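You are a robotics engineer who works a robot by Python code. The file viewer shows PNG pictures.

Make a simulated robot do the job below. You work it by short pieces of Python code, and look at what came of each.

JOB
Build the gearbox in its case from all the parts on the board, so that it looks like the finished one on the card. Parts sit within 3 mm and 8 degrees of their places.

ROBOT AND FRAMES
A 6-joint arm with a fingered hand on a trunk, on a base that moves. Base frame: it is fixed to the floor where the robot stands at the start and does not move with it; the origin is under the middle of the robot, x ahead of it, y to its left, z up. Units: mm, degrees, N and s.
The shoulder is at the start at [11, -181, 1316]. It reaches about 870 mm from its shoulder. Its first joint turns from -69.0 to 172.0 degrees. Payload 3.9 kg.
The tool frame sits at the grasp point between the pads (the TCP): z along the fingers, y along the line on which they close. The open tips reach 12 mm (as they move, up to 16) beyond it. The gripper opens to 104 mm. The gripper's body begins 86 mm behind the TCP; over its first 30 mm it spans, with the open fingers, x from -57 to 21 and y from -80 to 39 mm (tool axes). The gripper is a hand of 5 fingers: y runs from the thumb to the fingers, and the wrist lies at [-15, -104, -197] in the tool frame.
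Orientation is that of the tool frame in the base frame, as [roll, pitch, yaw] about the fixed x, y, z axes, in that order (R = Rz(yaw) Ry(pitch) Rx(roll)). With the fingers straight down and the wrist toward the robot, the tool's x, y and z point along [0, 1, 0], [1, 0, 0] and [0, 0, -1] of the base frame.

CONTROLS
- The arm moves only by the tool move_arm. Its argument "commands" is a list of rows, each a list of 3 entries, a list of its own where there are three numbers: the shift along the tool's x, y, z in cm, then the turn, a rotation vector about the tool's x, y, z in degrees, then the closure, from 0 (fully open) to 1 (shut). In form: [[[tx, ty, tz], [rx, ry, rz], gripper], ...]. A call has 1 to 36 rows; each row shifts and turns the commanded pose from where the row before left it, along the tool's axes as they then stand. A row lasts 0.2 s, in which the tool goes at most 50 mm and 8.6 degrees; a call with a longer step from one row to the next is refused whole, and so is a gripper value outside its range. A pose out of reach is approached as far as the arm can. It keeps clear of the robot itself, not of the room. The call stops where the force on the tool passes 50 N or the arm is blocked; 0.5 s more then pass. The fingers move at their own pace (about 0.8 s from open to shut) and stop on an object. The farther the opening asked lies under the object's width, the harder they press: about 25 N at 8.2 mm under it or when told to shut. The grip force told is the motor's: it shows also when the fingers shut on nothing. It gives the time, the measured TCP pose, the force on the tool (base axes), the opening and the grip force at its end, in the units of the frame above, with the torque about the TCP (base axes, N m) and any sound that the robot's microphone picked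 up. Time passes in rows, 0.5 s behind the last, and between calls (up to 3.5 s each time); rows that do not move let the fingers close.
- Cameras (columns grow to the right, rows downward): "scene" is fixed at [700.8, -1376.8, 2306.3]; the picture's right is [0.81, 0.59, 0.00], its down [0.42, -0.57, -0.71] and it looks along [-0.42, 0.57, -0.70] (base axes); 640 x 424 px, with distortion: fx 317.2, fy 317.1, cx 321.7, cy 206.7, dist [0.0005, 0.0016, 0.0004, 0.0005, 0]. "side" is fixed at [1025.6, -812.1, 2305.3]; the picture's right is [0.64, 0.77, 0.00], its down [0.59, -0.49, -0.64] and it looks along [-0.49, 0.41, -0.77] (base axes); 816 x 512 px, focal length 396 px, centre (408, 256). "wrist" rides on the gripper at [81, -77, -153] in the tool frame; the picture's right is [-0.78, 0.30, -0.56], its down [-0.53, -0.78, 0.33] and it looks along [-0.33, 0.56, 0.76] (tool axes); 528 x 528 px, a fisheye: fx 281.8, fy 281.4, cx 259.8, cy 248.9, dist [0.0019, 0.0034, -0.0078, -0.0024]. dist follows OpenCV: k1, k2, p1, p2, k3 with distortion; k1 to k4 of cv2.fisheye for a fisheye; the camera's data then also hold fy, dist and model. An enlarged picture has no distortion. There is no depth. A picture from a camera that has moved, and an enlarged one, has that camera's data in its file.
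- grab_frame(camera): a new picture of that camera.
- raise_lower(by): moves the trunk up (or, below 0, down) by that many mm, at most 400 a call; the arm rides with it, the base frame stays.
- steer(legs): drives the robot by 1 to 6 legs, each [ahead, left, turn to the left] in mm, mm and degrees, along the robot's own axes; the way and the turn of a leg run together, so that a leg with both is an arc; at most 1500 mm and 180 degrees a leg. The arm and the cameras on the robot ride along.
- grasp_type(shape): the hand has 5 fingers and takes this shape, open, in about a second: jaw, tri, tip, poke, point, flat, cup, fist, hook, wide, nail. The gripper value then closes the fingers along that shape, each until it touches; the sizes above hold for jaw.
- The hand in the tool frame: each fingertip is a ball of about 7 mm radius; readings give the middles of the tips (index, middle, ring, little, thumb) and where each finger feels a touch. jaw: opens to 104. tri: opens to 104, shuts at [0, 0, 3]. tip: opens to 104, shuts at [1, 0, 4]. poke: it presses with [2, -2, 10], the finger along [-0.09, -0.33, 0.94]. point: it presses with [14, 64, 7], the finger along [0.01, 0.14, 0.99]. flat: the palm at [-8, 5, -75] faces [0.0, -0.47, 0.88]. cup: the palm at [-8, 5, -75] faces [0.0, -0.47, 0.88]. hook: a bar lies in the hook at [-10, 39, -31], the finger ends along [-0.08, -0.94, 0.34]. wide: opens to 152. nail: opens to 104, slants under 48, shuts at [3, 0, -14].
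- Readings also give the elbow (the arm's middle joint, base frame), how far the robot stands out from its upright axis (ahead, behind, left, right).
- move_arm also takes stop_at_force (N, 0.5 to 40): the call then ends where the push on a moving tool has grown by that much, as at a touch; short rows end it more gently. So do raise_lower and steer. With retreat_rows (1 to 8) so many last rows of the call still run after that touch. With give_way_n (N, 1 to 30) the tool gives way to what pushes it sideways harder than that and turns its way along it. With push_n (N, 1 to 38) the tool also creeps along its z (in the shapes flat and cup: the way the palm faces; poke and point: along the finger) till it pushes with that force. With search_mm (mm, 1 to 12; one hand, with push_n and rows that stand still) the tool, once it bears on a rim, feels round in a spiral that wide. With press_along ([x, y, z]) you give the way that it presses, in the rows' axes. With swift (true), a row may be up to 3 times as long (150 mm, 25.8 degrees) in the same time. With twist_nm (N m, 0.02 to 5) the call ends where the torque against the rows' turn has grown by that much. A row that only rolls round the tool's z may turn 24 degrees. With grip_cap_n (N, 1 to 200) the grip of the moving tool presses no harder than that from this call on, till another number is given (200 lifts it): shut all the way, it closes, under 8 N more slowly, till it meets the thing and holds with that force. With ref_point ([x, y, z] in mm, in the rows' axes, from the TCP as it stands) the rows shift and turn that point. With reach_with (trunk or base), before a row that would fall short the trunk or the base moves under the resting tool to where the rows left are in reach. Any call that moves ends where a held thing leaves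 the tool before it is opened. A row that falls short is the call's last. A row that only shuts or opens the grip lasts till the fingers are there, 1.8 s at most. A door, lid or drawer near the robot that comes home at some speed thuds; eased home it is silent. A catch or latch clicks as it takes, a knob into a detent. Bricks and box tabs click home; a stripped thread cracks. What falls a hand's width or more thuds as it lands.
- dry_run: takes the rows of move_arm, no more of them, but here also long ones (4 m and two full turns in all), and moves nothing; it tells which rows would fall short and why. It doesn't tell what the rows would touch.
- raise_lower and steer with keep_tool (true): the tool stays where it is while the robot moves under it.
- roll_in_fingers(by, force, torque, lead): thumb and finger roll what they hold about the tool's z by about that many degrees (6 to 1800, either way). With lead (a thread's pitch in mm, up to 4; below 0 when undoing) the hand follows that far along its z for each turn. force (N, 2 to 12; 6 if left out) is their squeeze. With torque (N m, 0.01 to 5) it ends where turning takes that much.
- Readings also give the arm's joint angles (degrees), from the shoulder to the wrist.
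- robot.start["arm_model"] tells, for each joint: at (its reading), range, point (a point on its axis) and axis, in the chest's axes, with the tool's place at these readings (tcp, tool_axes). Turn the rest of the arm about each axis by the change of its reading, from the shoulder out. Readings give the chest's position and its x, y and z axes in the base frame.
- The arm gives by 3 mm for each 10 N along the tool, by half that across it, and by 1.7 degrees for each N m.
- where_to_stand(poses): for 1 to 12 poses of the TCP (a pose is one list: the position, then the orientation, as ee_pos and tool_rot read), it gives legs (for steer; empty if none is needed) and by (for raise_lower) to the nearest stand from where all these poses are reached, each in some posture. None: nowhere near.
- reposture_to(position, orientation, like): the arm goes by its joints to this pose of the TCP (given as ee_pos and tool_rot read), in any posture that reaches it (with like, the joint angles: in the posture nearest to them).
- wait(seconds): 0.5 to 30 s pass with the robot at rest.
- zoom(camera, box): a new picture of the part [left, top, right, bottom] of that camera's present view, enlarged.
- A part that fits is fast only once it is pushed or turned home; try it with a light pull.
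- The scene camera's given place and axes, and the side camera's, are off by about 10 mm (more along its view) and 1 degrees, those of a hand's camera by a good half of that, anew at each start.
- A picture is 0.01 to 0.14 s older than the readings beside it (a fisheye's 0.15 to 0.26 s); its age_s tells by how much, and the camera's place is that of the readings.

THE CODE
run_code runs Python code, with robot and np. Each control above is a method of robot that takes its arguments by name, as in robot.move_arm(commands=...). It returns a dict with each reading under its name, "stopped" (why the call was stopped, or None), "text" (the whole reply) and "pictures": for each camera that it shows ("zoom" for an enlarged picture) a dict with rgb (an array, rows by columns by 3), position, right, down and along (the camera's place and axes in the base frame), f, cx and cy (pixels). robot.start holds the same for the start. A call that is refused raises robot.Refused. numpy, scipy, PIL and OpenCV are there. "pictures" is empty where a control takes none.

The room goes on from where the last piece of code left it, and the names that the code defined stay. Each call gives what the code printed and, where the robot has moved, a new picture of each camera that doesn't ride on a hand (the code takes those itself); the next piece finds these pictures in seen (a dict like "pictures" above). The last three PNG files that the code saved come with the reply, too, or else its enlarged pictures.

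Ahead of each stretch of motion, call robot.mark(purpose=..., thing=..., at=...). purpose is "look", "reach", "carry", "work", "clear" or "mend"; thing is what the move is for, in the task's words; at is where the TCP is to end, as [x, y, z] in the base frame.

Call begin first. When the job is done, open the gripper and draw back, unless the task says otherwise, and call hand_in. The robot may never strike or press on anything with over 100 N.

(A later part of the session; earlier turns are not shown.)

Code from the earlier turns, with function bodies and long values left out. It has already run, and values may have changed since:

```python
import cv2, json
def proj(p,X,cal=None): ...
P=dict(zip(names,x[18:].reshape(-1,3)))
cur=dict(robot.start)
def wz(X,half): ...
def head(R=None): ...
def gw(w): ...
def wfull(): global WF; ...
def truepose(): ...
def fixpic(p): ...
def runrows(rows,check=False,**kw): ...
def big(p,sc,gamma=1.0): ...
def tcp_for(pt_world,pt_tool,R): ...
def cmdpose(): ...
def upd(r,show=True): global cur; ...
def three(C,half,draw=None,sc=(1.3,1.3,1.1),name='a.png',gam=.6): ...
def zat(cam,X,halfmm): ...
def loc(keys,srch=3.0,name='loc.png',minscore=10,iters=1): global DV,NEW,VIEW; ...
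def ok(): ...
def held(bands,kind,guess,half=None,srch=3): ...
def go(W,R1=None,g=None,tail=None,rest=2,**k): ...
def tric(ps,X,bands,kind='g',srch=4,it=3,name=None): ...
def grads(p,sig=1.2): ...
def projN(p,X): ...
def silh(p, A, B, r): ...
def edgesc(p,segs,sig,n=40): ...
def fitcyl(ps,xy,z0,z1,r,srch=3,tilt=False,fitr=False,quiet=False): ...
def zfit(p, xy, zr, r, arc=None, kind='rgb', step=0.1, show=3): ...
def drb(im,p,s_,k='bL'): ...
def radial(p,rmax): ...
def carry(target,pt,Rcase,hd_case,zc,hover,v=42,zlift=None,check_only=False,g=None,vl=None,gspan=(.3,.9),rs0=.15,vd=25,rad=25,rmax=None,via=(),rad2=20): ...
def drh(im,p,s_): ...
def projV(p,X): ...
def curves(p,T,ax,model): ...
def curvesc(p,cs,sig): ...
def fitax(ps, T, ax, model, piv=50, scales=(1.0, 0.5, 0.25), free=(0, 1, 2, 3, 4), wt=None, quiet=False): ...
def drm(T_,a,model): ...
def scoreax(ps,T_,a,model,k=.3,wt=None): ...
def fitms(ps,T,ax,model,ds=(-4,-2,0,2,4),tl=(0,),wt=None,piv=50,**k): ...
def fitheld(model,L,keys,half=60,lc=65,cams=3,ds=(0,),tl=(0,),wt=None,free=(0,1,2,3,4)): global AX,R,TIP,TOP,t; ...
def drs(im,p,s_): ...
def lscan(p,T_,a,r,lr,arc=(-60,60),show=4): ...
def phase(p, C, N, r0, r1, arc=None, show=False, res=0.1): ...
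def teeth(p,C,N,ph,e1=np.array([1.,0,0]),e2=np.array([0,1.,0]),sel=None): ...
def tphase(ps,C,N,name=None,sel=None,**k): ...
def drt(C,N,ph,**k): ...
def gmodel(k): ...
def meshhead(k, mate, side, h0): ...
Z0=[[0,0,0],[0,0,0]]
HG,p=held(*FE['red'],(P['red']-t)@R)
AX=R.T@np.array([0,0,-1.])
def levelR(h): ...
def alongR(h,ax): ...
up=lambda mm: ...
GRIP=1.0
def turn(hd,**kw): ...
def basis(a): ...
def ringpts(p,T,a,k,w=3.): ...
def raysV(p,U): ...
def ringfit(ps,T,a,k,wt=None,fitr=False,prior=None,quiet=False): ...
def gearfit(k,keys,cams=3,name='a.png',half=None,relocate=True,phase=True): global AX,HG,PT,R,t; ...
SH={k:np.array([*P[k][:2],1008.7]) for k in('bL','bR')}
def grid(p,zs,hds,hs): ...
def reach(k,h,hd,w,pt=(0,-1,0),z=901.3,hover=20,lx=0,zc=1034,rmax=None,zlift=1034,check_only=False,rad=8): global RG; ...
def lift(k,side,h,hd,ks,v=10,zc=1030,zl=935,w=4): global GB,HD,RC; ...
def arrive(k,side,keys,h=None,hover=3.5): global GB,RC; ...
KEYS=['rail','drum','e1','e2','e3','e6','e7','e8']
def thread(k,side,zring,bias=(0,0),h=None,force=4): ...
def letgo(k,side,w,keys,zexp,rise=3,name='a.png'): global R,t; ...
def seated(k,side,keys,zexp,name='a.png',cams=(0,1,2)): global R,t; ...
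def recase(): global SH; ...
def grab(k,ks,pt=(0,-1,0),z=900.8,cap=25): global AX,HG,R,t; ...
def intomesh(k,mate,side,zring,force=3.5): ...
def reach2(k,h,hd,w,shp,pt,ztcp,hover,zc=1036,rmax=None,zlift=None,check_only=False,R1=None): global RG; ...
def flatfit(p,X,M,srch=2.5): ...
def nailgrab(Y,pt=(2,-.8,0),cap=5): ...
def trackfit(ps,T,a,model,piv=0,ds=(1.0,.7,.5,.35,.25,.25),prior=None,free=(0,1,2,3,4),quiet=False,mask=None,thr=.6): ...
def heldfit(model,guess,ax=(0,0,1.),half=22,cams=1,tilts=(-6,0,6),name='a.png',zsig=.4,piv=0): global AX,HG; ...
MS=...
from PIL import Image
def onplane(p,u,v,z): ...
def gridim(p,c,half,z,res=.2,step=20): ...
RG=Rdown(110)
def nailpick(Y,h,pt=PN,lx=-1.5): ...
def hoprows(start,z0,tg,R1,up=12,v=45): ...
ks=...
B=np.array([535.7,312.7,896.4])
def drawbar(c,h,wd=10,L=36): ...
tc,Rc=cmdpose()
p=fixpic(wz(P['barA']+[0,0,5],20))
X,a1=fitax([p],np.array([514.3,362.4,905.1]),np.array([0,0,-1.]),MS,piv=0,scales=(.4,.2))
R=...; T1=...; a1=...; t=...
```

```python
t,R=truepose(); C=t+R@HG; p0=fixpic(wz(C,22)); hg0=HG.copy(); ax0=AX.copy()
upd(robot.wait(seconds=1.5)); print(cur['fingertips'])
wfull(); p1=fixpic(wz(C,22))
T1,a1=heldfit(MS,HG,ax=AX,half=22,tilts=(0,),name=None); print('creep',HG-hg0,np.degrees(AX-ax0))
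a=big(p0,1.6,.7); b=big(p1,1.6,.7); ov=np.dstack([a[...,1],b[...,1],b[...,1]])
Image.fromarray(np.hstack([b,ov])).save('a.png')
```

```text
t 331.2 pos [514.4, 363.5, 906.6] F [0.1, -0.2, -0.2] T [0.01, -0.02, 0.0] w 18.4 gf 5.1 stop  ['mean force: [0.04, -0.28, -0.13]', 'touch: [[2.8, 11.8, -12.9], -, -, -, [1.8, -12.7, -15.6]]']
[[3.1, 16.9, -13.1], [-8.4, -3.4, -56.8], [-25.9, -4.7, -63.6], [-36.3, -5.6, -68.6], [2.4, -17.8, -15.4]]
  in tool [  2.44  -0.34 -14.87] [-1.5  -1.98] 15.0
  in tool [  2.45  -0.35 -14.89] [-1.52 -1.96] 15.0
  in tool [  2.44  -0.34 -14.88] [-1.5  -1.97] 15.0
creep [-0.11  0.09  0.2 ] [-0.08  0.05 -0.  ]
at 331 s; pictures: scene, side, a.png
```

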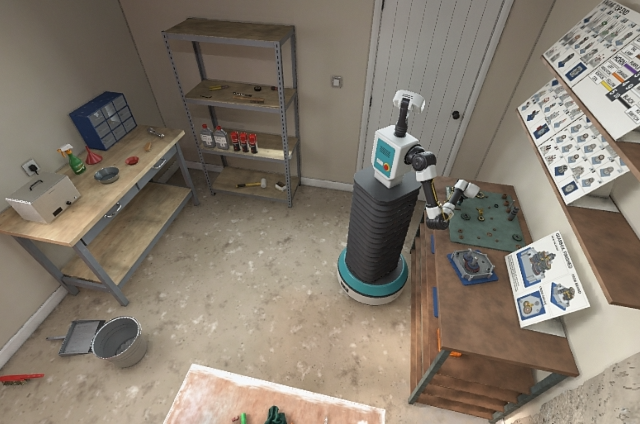

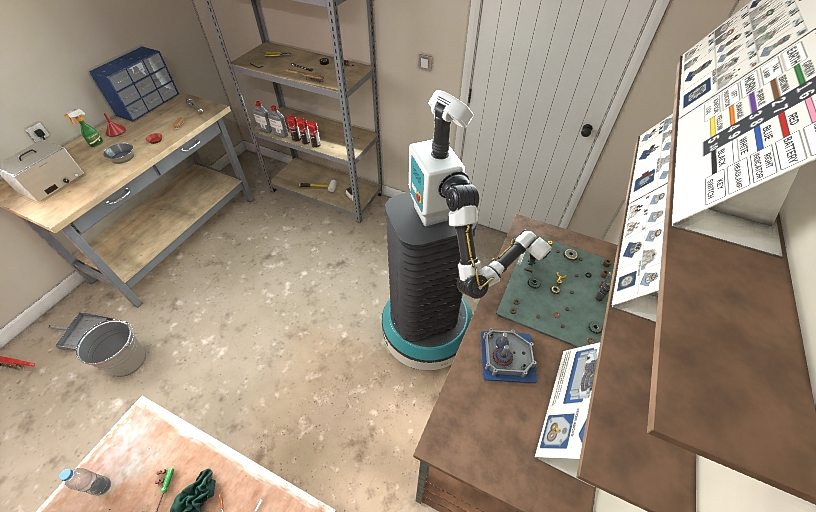

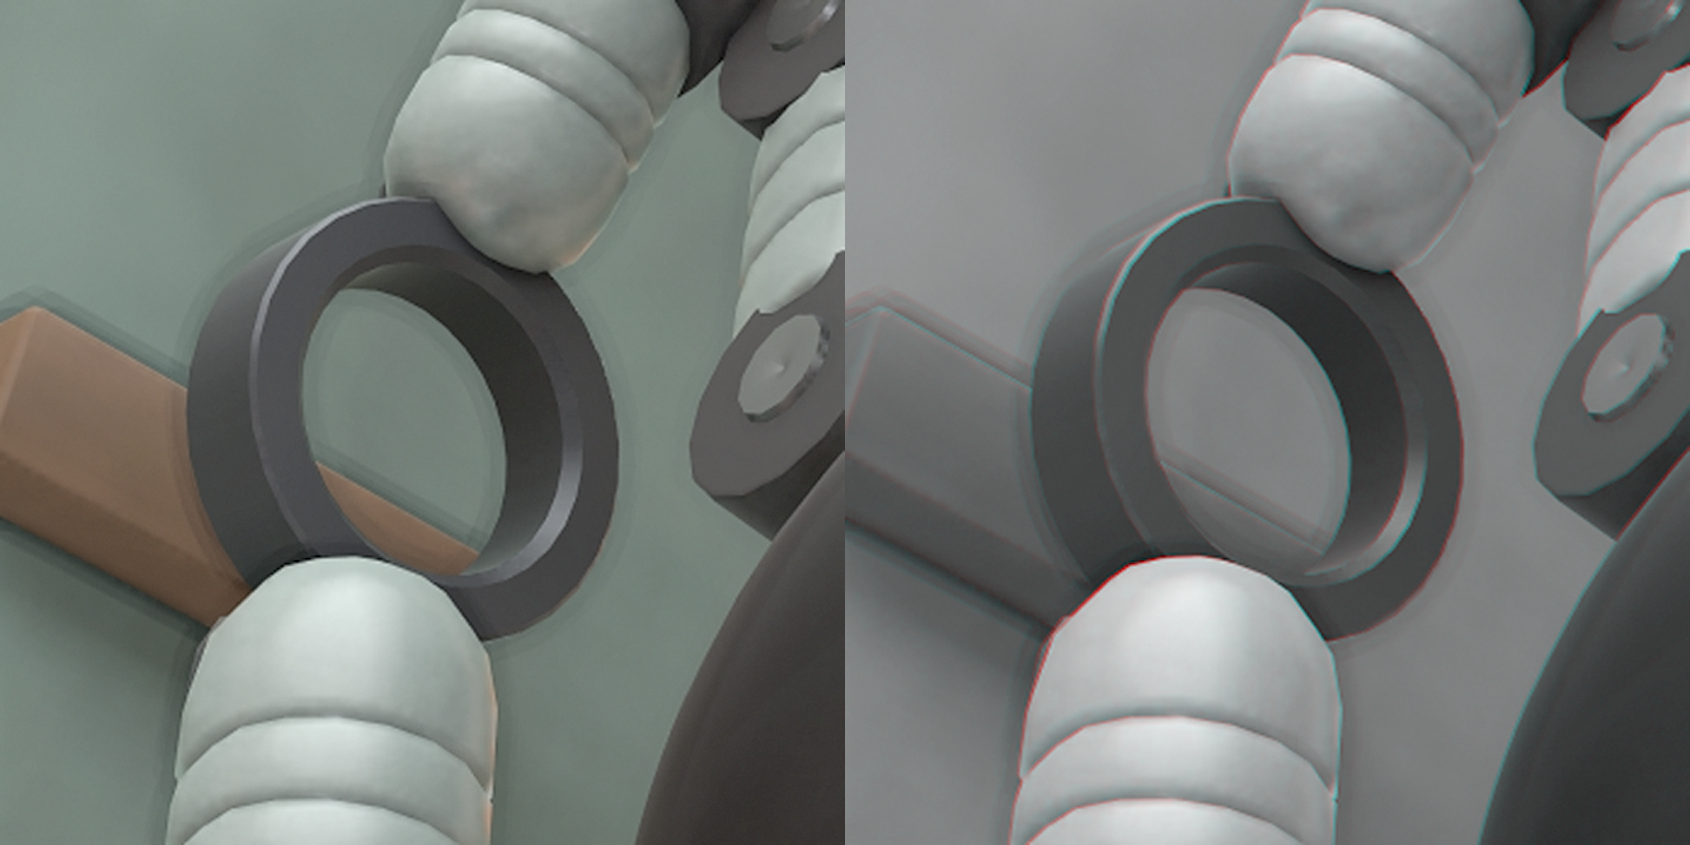

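```python
recase(); HG=np.array([2.5,-.45,-15.1])
grid(P['bL'],[985,1020],[21,23.5,26],[50,56,62,68,74])
RC=levelR(64); GB=HG+7*AX
carry(SH['bL'],GB,RC,23.5,1018,3.5,v=20,zlift=930,vl=6,vd=8,check_only=True)
robot.mark(purpose='carry',thing='black spacer',at=np.round([*P['bL'][:2],989],1).tolist())
carry(SH['bL'],GB,RC,23.5,1018,3.5,v=20,zlift=930,vl=6,vd=8)
t,R=loc(KEYS,srch=4,iters=2); hg0=HG.copy()
T1,a1=heldfit(MS,HG,ax=AX,half=22,tilts=(0,),cams=3); print('slip',HG-hg0,'bore off',T1+7*a1-SH['bL'])
```

```text
case [-6.26 -5.82  1.15] e1:0.5 e2:0.3 e3:0.8 e4:1.1 e5:1.2 e6:1.4 e7:1.0 e8:0.4 drum:1.2 e1:0.3 e2:1.3 e3:0.2 e4:0.6 e5:0.7 e6:1.4 e7:1.6 e8:0.3 drum:2.2
case moved [ 0.05 -0.05  0.  ]
        50   56   62   68   74
  21    21   21   22   23   24
  23    12   12   13   15   17
  26    -2    0    2    5    8
  up [ 667.36  403.7  1018.  ] head 111 margins [18, 19, 15, 12, 12, 13, 14] [14, 15]
  up [ 667.36  403.7  1018.  ] head 111 margins [18, 19, 15, 12, 12, 13, 14] [14, 15]
t 333.8 pos [666.9, 405.5, 1017.8] F [0.4, 0.0, -0.5] T [0.04, -0.02, -0.04] w 18.4 gf 5.1 stop  ['touch: [[3.5, 11.7, -13.6], -, -, -, [2.1, -13.5, -15.8]]']
  rows 11 free est [ 667.36  403.7  1018.  ] q [13, 57, 0, 102, 79, -76, -28]
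t 336.2 pos [717.8, -81.6, 1018.1] F [0.7, 0.1, 0.4] T [0.04, -0.01, 0.01] w 18.4 gf 5.1 stop  ['touch: [[2.5, 11.9, -13.3], -, -, -, [2.1, -12.9, -15.3]]']
  base [132.8, 100.8, 23.1]
t 337.1 pos [716.4, -77.5, 1004.4] F [0.6, -0.3, -1.2] T [-0.03, 0.0, -0.01] w 18.4 gf 5.5 stop  ['mean force: [-0.13, -0.26, 0.05]', 'touch: [[2.9, 12.1, -12.9], -, -, -, [2.4, -13.8, -15.0]]']
  rows 4 free est [ 716.09  -77.84 1004.06] q [13, 55, 0, 102, 78, -76, -29]
loc [ 716.31  -78.25 1004.21] off [-0.09 -0.75 -0.19] tilt [-0.61  2.6 ] head 63.70 e1:0.13 e2:0.02 e3:0.07 e6:0.08 e7:0.05 e8:0.20
  in tool [  2.12  -0.23 -14.7 ] [-1.46 -2.19] 37.3
  in tool [  2.07  -0.21 -14.63] [-1.41 -2.02] 37.3
  in tool [  2.12  -0.2  -14.67] [-1.63 -2.28] 37.3
slip [-0.38  0.22  0.4 ] bore off [ 0.67 -0.39  3.25]
at 337 s; pictures: scene, side, loc.png, a.png
```

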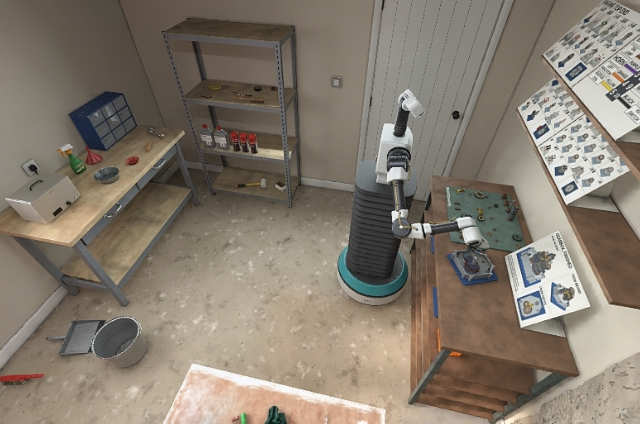

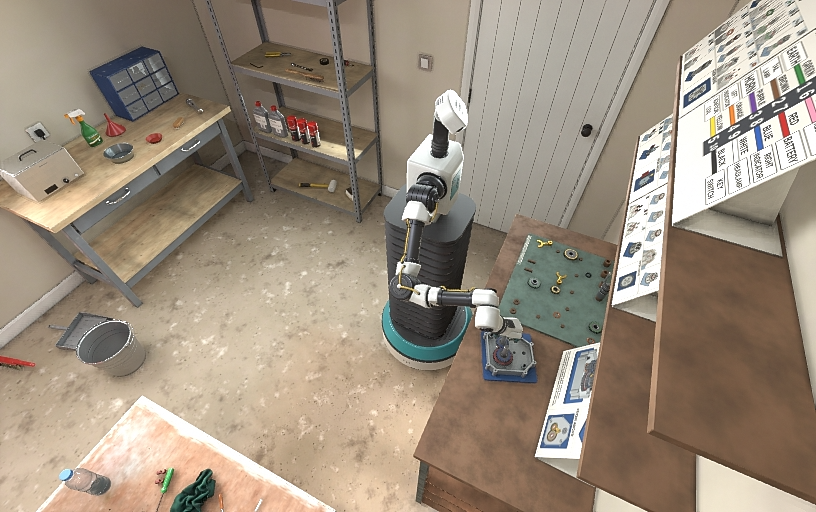

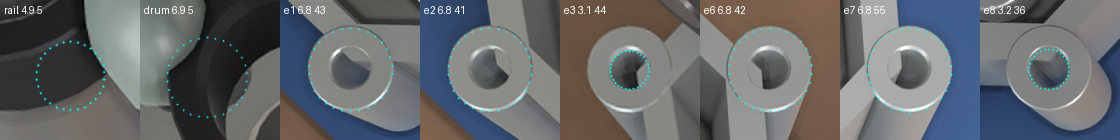

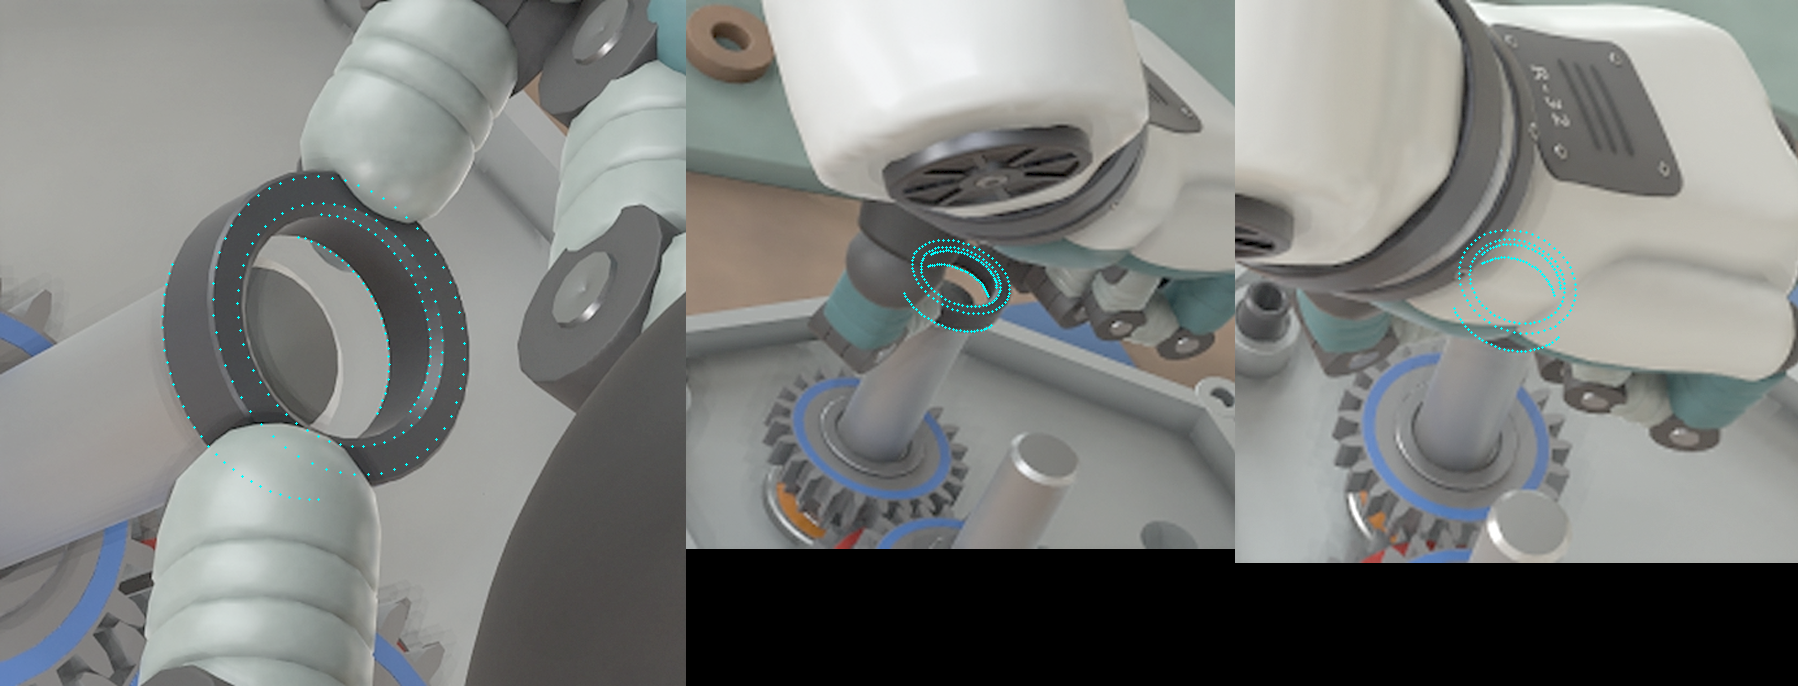

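```python
p=fixpic(wz(SH['bL'],22)); im=big(p,1.5,.6)
SM=[('c',7.4,0,(100,230)),('s',8.5,12,40)]
S1,_=fitax([p,zat('scene',SH['bL'],25)],SH['bL'].copy(),np.array([0,0,-1.]),[('c',7.4,0,(110,220),('wrist',)),('s',8.5,14,35)],piv=0,scales=(.4,.2),free=(0,1)); print(S1-SH['bL'])
drm(S1,np.array([0,0,-1.]),SM)(im,p,1.5); Image.fromarray(im).save('b.png')
b=np.clip(S1-SH['bL'],-1,1)*.6
RC=levelR(head(R)); GB=HG+7*AX
a_=tcp_for(SH['bL']+b+[0,0,1.5],GB,RC); b_=tcp_for(SH['bL']+b+[0,0,-3.5],HG,RC)
go([a_,b_],RC,rspan=(0,.1),v=3,v0=2,v1=3,w=2,rad=.5,kw=dict(stop_at_force=2.5),rest=2)
t,R=loc(['e1','e2','e3','e6','e7','e8'],name=None); T1,a1=heldfit(MS,HG,ax=AX,half=22,tilts=(0,),cams=2); print(T1-SH['bL'])
```

```text
fit top [ 713.35  -78.13 1008.7 ] tilt [0. 0.] score 10.7
[-0.42 -0.34  0.  ]
t 338.7 pos [715.6, -77.9, 991.1] F [0.6, 0.1, 0.6] T [0.0, -0.03, 0.0] w 18.4 gf 5.0 stop  ['mean force: [0.49, 0.45, -0.04]', 'touch: [[3.2, 12.3, -13.0], -, -, -, [2.1, -12.5, -14.5]]']
  rows 7 free est [715.43 -78.06 990.47] q [12, 53, 0, 101, 76, -75, -30]
loc [716.33 -78.53 990.84] off [ 0.73 -0.63 -0.26] tilt [-0.5   2.29] head 63.70 e1:0.14 e2:0.07 e3:0.13 e6:0.08 e7:0.02 e8:0.16
  in tool [  2.35  -0.43 -15.25] [-2.84 -2.81] 26.2
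  in tool [  2.38  -0.48 -15.33] [-2.73 -2.78] 26.2
  in tool [  2.41  -0.46 -15.33] [-2.65 -2.81] 26.1
[ 0.39 -0.69 -2.57]
at 340 s; pictures: scene, side, b.png, a.png
```

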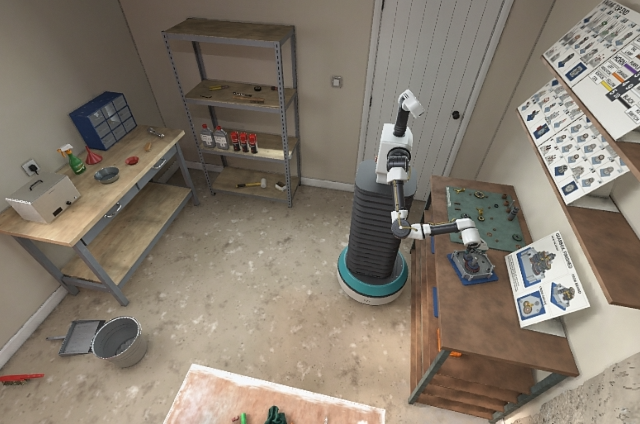

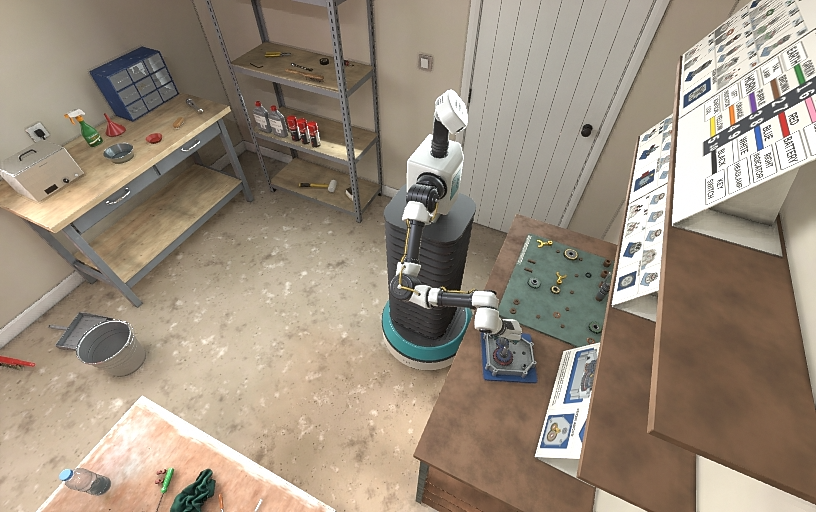

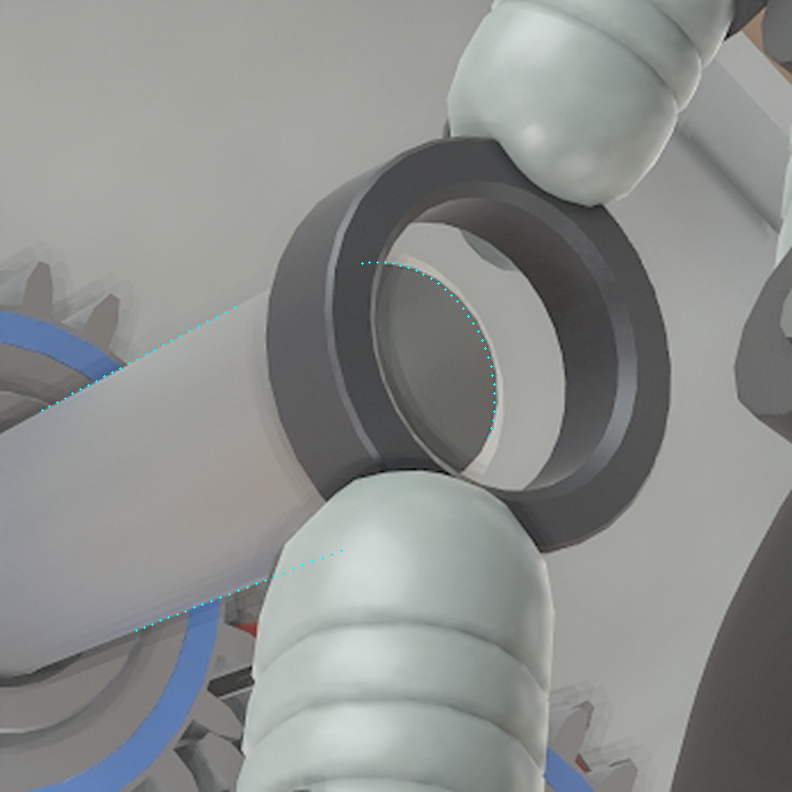

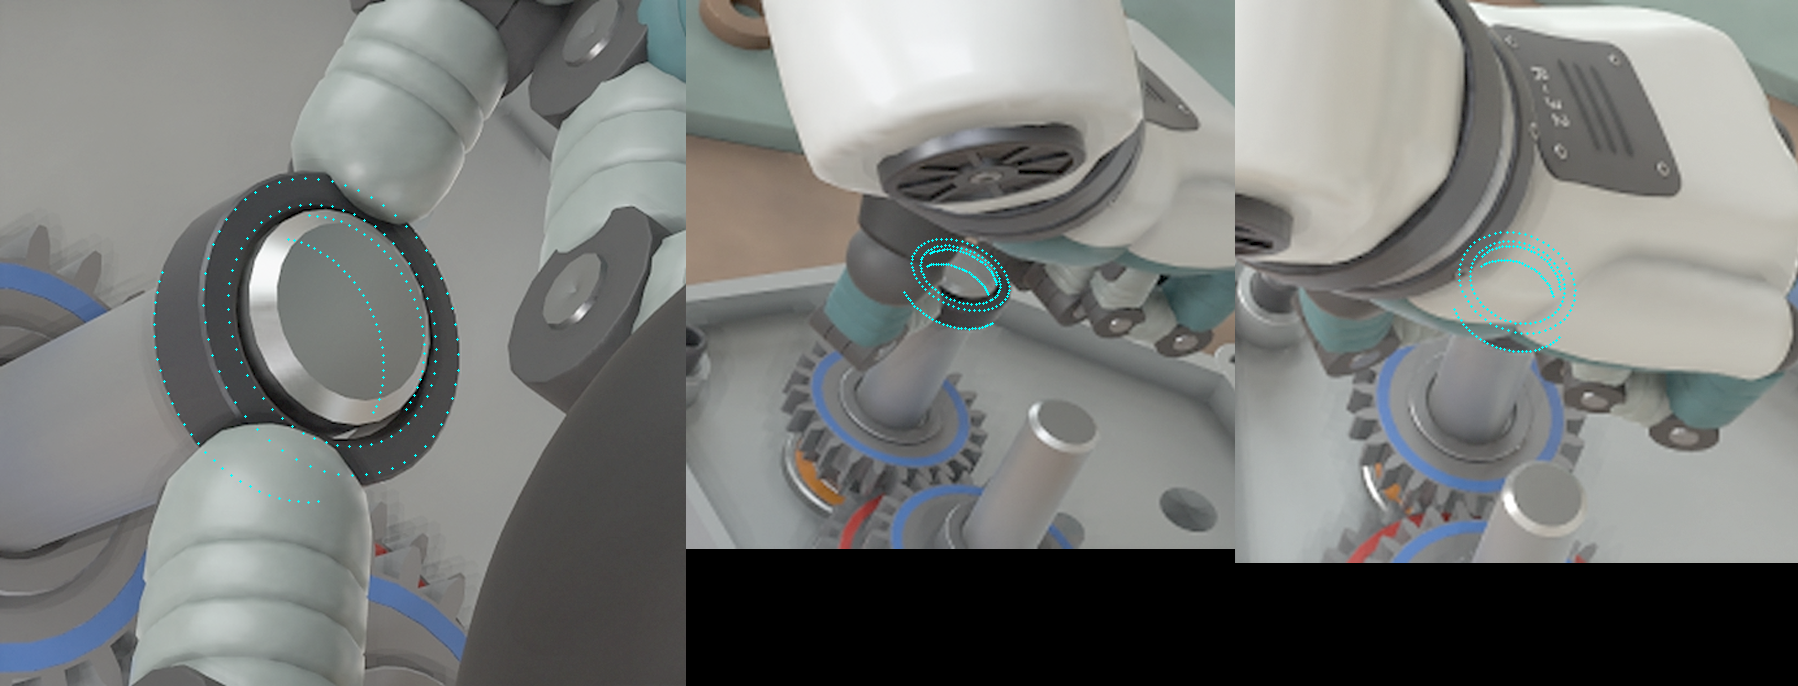

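```python
robot.mark(purpose='clear',thing='black spacer',at=np.round(t+[0,0,12],1).tolist())
runrows([Z0+[gw(38)],[[0,0,-.3],[0,0,0],gw(38)],[[0,0,-.9],[0,0,0],gw(38)],Z0+[gw(38)]]); ok()
t,R=loc(['e1','e2','e3','e6','e7','e8'],name=None); C=np.array([*P['bL'][:2],958.7])
ps=three(C,34,None); T1,a1=fitax(ps[:2],C,np.array([0,0,-1.]),[('c',11.9,0,(-100,100)),('c',12.5,6.5,(-70,70))],piv=0,scales=(.5,.25),free=(0,1,2)); print(T1-C)
three(C,34,drm(T1,a1,MS[:1]+MS[4:5]))
```

```text
t 341.9 pos [715.3, -78.4, 1002.1] F [-0.1, 0.3, -0.7] T [0.01, -0.01, 0.02] w 38.4 gf 0.1 stop  []
  rows 4 free est [ 716.43  -79.01 1002.83] head 63.7 q [12, 55, 0, 102, 77, -76, -29]
loc [716.31 -78.87 999.5 ] off [ 1.01 -0.47 -2.6 ] tilt [-0.51  2.24] head 63.74 e1:0.14 e2:0.09 e3:0.16 e6:0.07 e7:0.06 e8:0.15
fit top [713.84 -78.06 959.06] tilt [0. 0.] score 11.8
[ 0.08 -0.27  0.36]
at 342 s; pictures: scene, side, a.png
```

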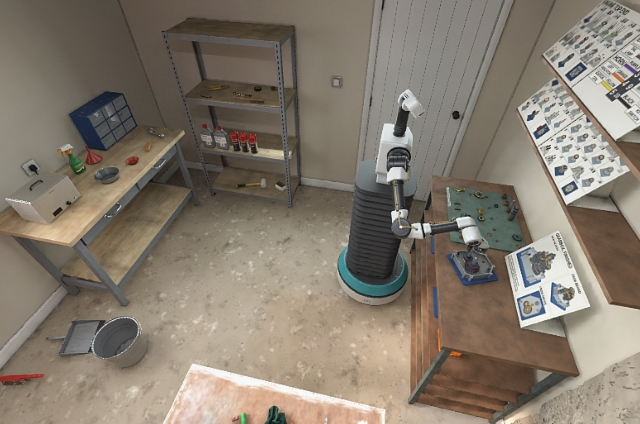

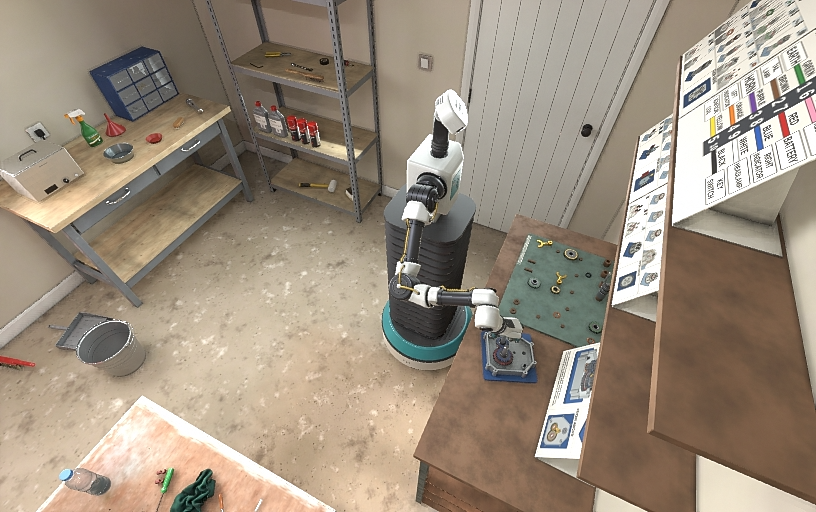

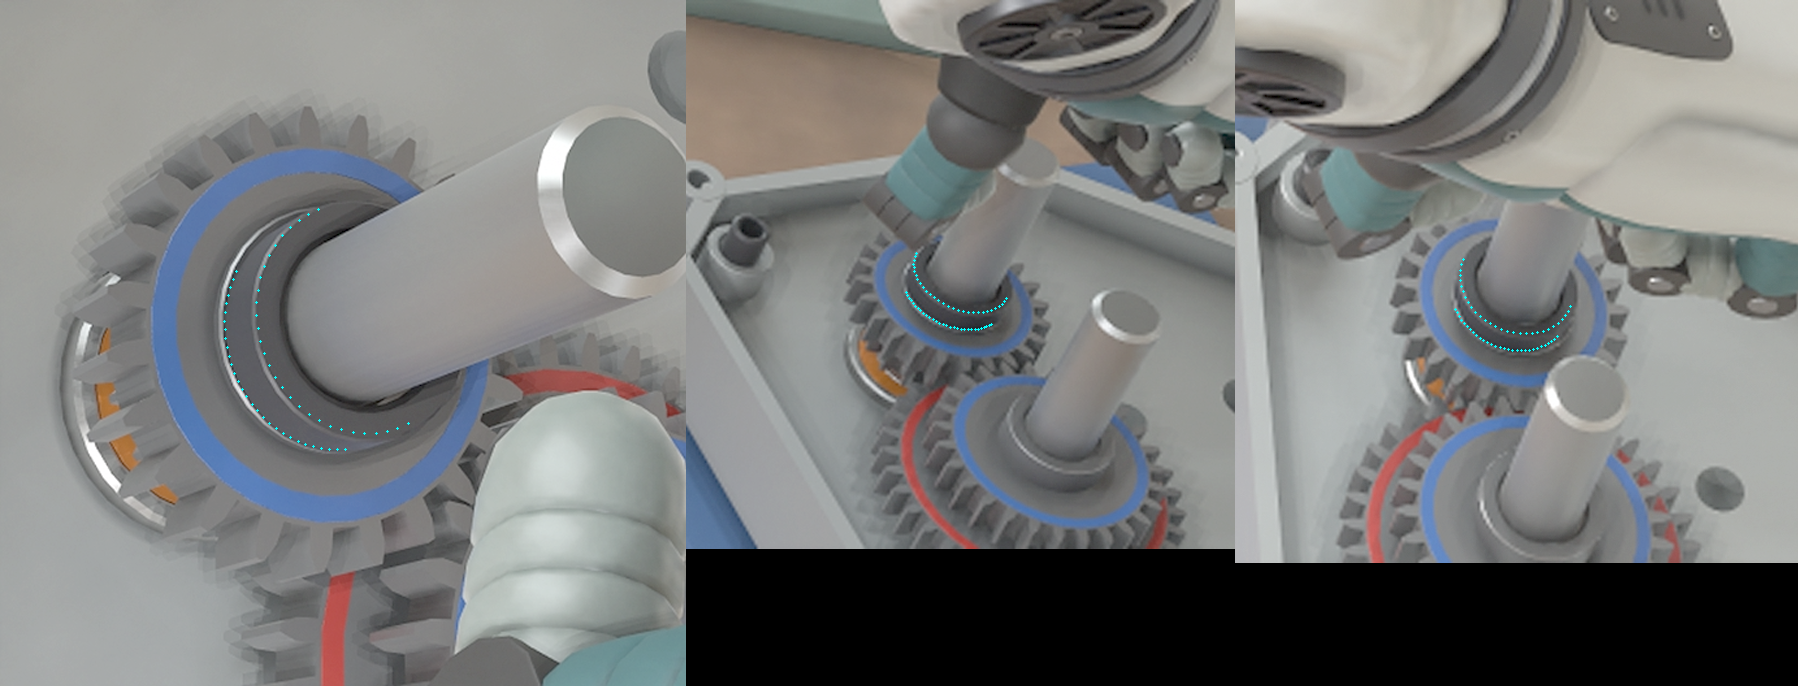

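```python
print('railT'); grid(P['railT'],[980,1036],[55,60,63,66,70,75],[70,80,88,95,105,115])
print('hole'); grid(P['rail'],[985,1040],[19,21,23,25,27,30],[30,38,46,54,62])
ps=[zat('scene',[*P['railT'][:2],945],62),zat('side',[*P['railT'][:2],945],62)]
(A,B),r_=fitcyl(ps,P['railT'][:2],920,984,5,srch=2,tilt=True,fitr=True)
ims=[]
for p in ps:
    im=big(p,1.6,.7); ims.append(im[:,im.shape[1]//4:3*im.shape[1]//4])
h=min(i.shape[0] for i in ims); Image.fromarray(np.hstack([i[:h] for i in ims])).save('a.png')
reach2('railT',88,65,24,'tip',(1.5,-1.4),982,22,rmax=690,check_only=True)
```

```text
railT
        70   80   88   95  105  115
  55    23    8    .    .    .    .
  60    34   27   15    .    .    .
  63    37   33   25   10    .    .
  66    36   34   32   23    .    .
  70    36   35   33   31   13    .
  75    27   26   26   27   28    .
hole
        30   38   46   54   62
  19    25   25   24   22   19
  21    26   27   26   24   22
  23    29   30   29   27   24
  25    27   25   24   24   25
  27    21   19   18   18   19
  30     8    6    6    7    9
cyl [796.65 489.55   0.17   0.97   5.06] score 10.28
  up [ 808.66  -38.17 1036.  ] margins [17, 21, 28, 27, 27, 27] [28, 29, 33, 33, 31, 29]
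at 342 s; pictures: scene, side, a.png
```

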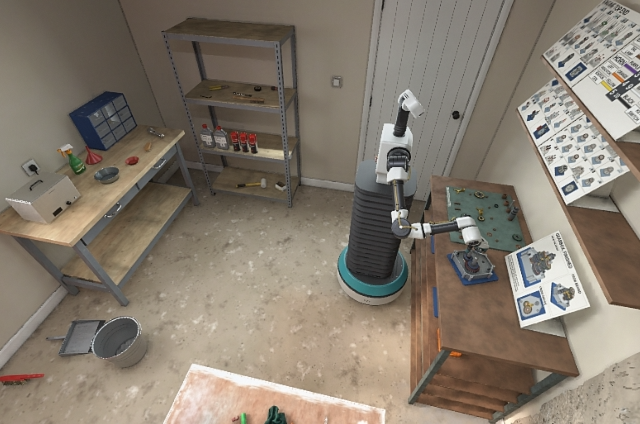

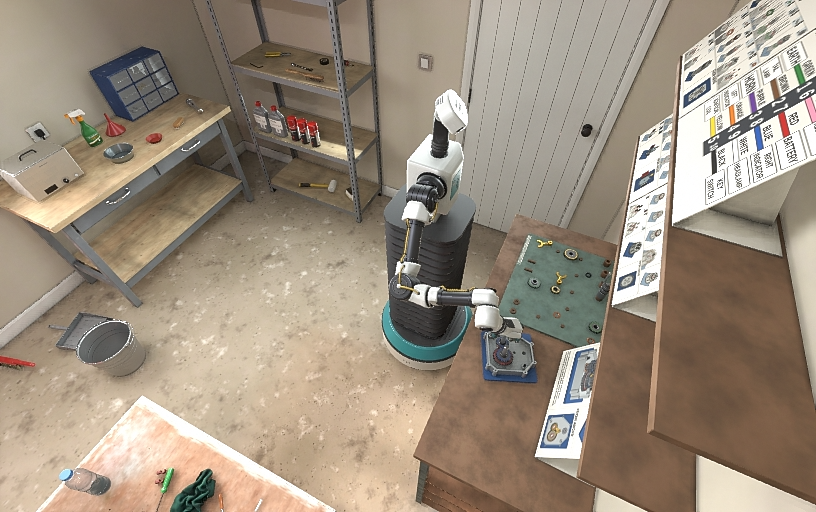

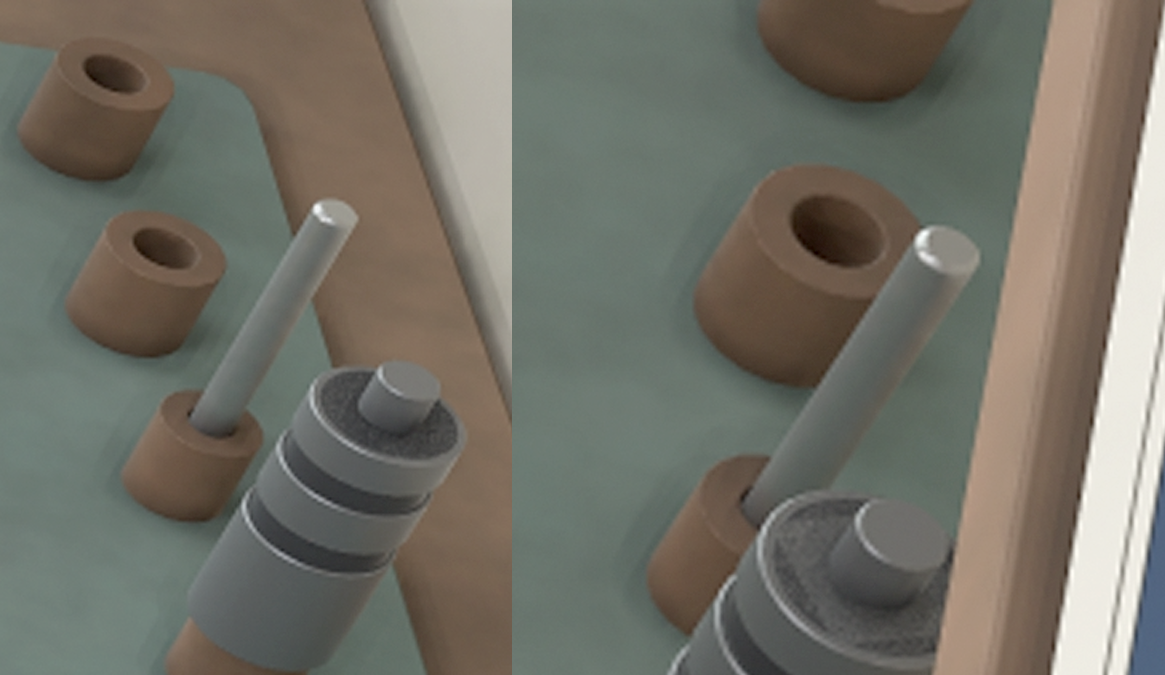

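```python
reach2('railT',88,66,26,'tip',(1.5,-1.4),980.5,24,rmax=690)
ks=['sp2','yelL','yelS','fork2','grnS','wash1','grnH']
t,R=loc(ks,srch=5,iters=2)
MR=[('c',4.3,0,(-90,90)),('c',4.3,0,(90,270)),('s',5,3,35),('s',5,35,70)]
C=np.array([*P['railT'][:2],960]); ps=three(C,42,None)
T1,a1=fitms(ps,np.array([796.8,489.5,987.4]),np.array([0,0,-1.]),MR,ds=(-3,0,3),piv=35,scales=(.6,.3))
three(C,42,drm(T1,a1,MR)); print((T1-t)@R,cur['fingertips'])
```

```text
up [ 806.13  -49.94 1036.  ] margins [17, 20, 27, 28, 28, 28] [28, 30, 33, 35, 33, 31]
t 343.5 pos [806.5, -49.2, 1036.1] F [0.5, -0.6, 0.0] T [0.01, -0.03, 0.0] w 38.4 gf 0.0 stop  []
  rows 6 free est [ 806.13  -49.94 1036.  ] q [35, 35, 0, 88, 48, -88, -20]
shape tip [0.2, 0.1, -0.5]
t 346.9 pos [731.9, 448.8, 1035.4] F [0.1, 0.7, 0.8] T [0.0, -0.02, 0.03] w 97.9 gf 0.0 stop  []
  base [133.6, 104.0, 66.2]
t 349.5 pos [799.0, 489.5, 1005.4] F [0.3, -0.1, -0.5] T [0.0, 0.03, -0.01] w 23.3 gf 0.1 stop  ['mean force: [-0.02, 0.06, -0.21]']
  rows 8 free est [ 798.4   489.45 1004.5 ] q [53, 29, 0, 53, 41, -79, -39]
loc [ 800.27  490.26 1002.95] off [ 1.27  0.76 -2.45] tilt [-0.18 -0.14] head 88.03 sp2:0.33 yelL:0.16 fork2:0.15 grnS:0.07
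  top [796.94 489.96 988.63] tilt [-0.23 -0.6 ] [np.float64(17.5), np.float64(11.9), np.float64(8.5)]
  top [797.09 489.23 987.9 ] tilt [-0.43  0.44] [np.float64(16.3), np.float64(12.2), np.float64(8.6)]
  top [796.75 489.66 987.12] tilt [ 0.01 -0.21] [np.float64(16.1), np.float64(11.9), np.float64(8.6)]
[ 3.27 -0.37 14.33] [[1.8, 20.3, 3.6], [-9.0, -3.9, -47.1], [-25.2, -6.9, -54.5], [-37.0, -8.3, -61.5], [0.1, -20.2, 2.5]]
at 350 s; pictures: scene, side, loc.png, a.png
```

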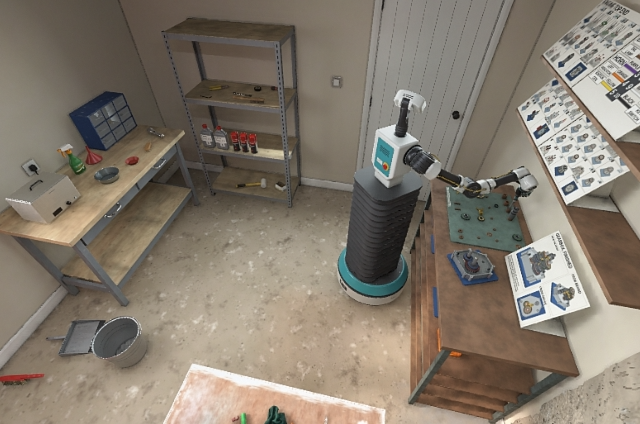

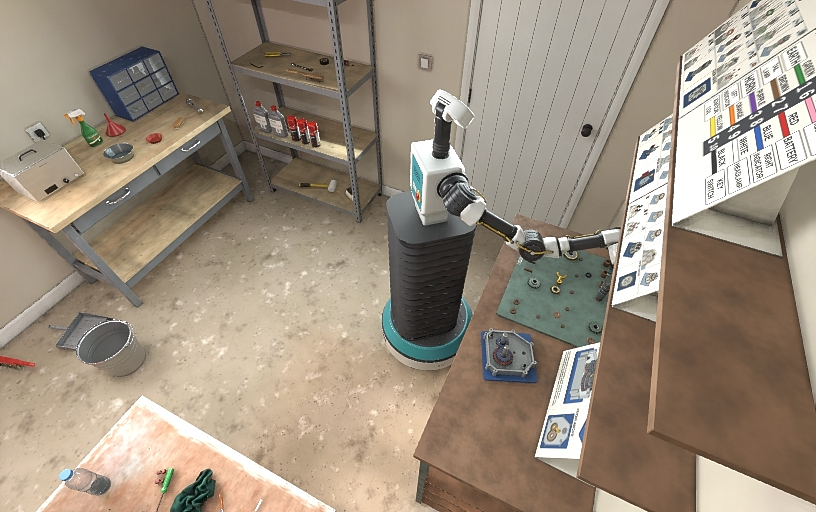

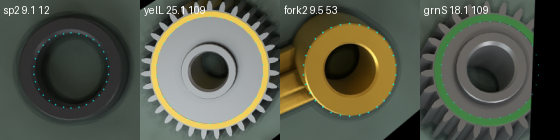

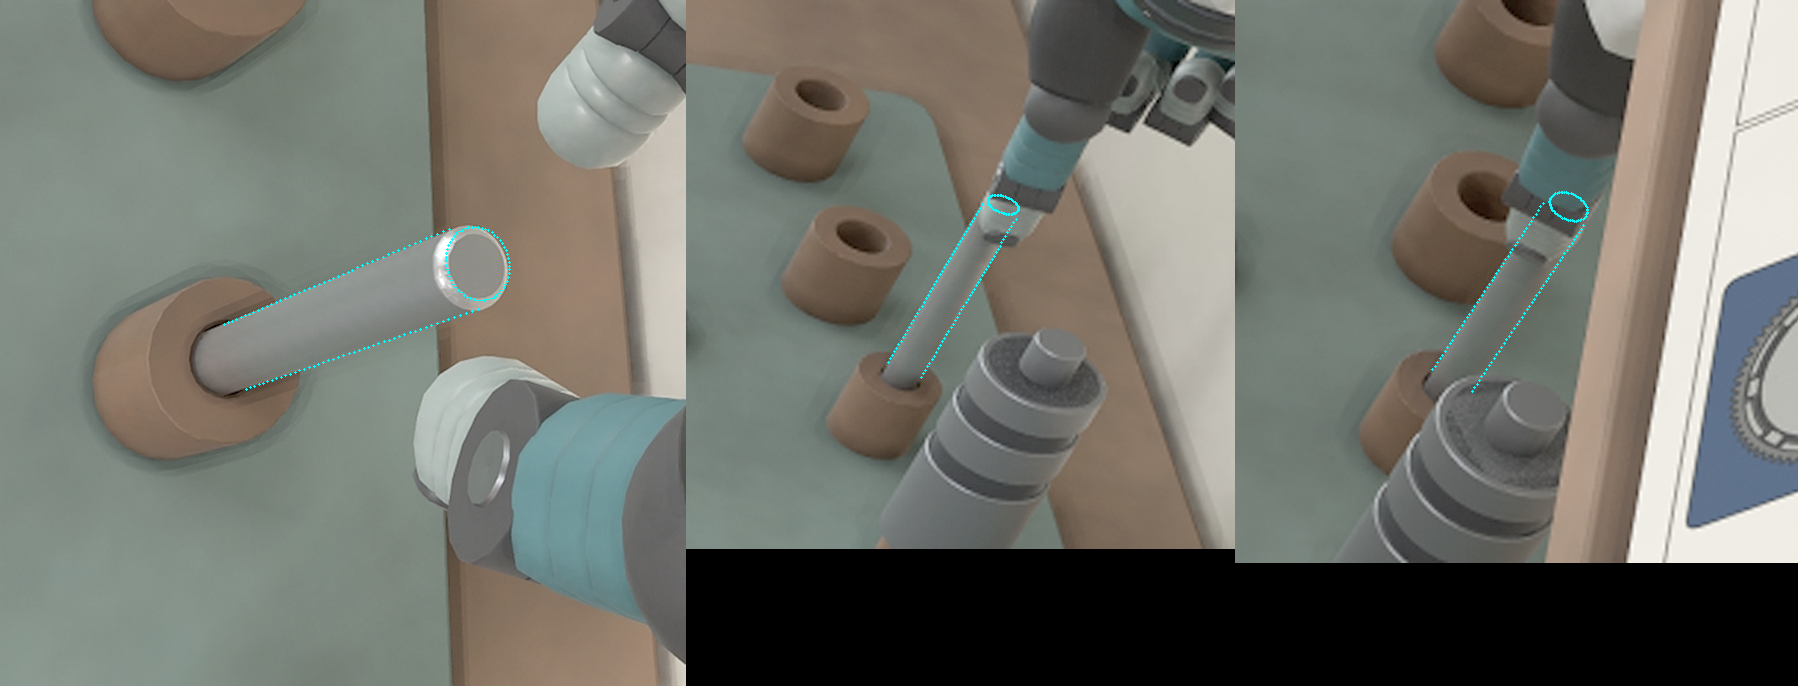

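```python
MR=[('c',3.9,0,(-90,90)),('c',3.9,0,(90,270)),('s',5,3,35),('s',5,35,70)]
T1,a1=fitax(ps[:2],np.array([796.8,489.8,987.8]),np.array([0,0,-1.]),MR,piv=35,scales=(.4,.2),free=(0,1,2))
RT=T1.copy(); tg=tcp_for(RT,[1.5,-1.2,-7.5],RG)
go([[tg[0],tg[1],t[2]-7],tg],RG,v=6,v0=4,v1=3,rad=3,rspan=(0,.4),kw=dict(stop_at_force=3),rest=2); ok()
t,R=loc(ks,srch=3,iters=2,name=None); C=RT-[0,0,25]; ps=three(C,42,None)
T1,a1=fitax(ps[:2],RT,np.array([0,0,-1.]),MR,piv=35,scales=(.4,.2),free=(0,1,2)); three(C,42,drm(T1,a1,MR)); print((T1-t)@R,(RT-t)@R,cur['fingertips'])
```

```text
fit top [796.89 489.69 988.18] tilt [0. 0.] score 28.8
t 351.2 pos [796.3, 491.4, 981.5] F [-0.2, 0.1, -0.3] T [-0.01, -0.01, 0.01] w 23.3 gf 0.1 stop  ['mean force: [0.43, 0.3, 0.03]']
  rows 6 free est [798.44 490.83 980.68] q [51, 28, 0, 51, 41, -76, -40]
loc [797.3  490.61 982.1 ] off [ 1.   -0.79  0.6 ] tilt [0.11 0.04] head 88.03 sp2:0.33 yelL:0.16 fork2:0.13 grnS:0.05
fit top [796.78 489.59 988.46] tilt [0. 0.] score 23.8
[ 0.48 -1.04 -6.36] [ 0.36 -0.93 -6.08] [[1.8, 20.3, 3.6], [-9.0, -3.9, -47.1], [-25.2, -6.9, -54.5], [-37.0, -8.3, -61.5], [0.1, -20.2, 2.5]]
at 351 s; pictures: scene, side, a.png
```

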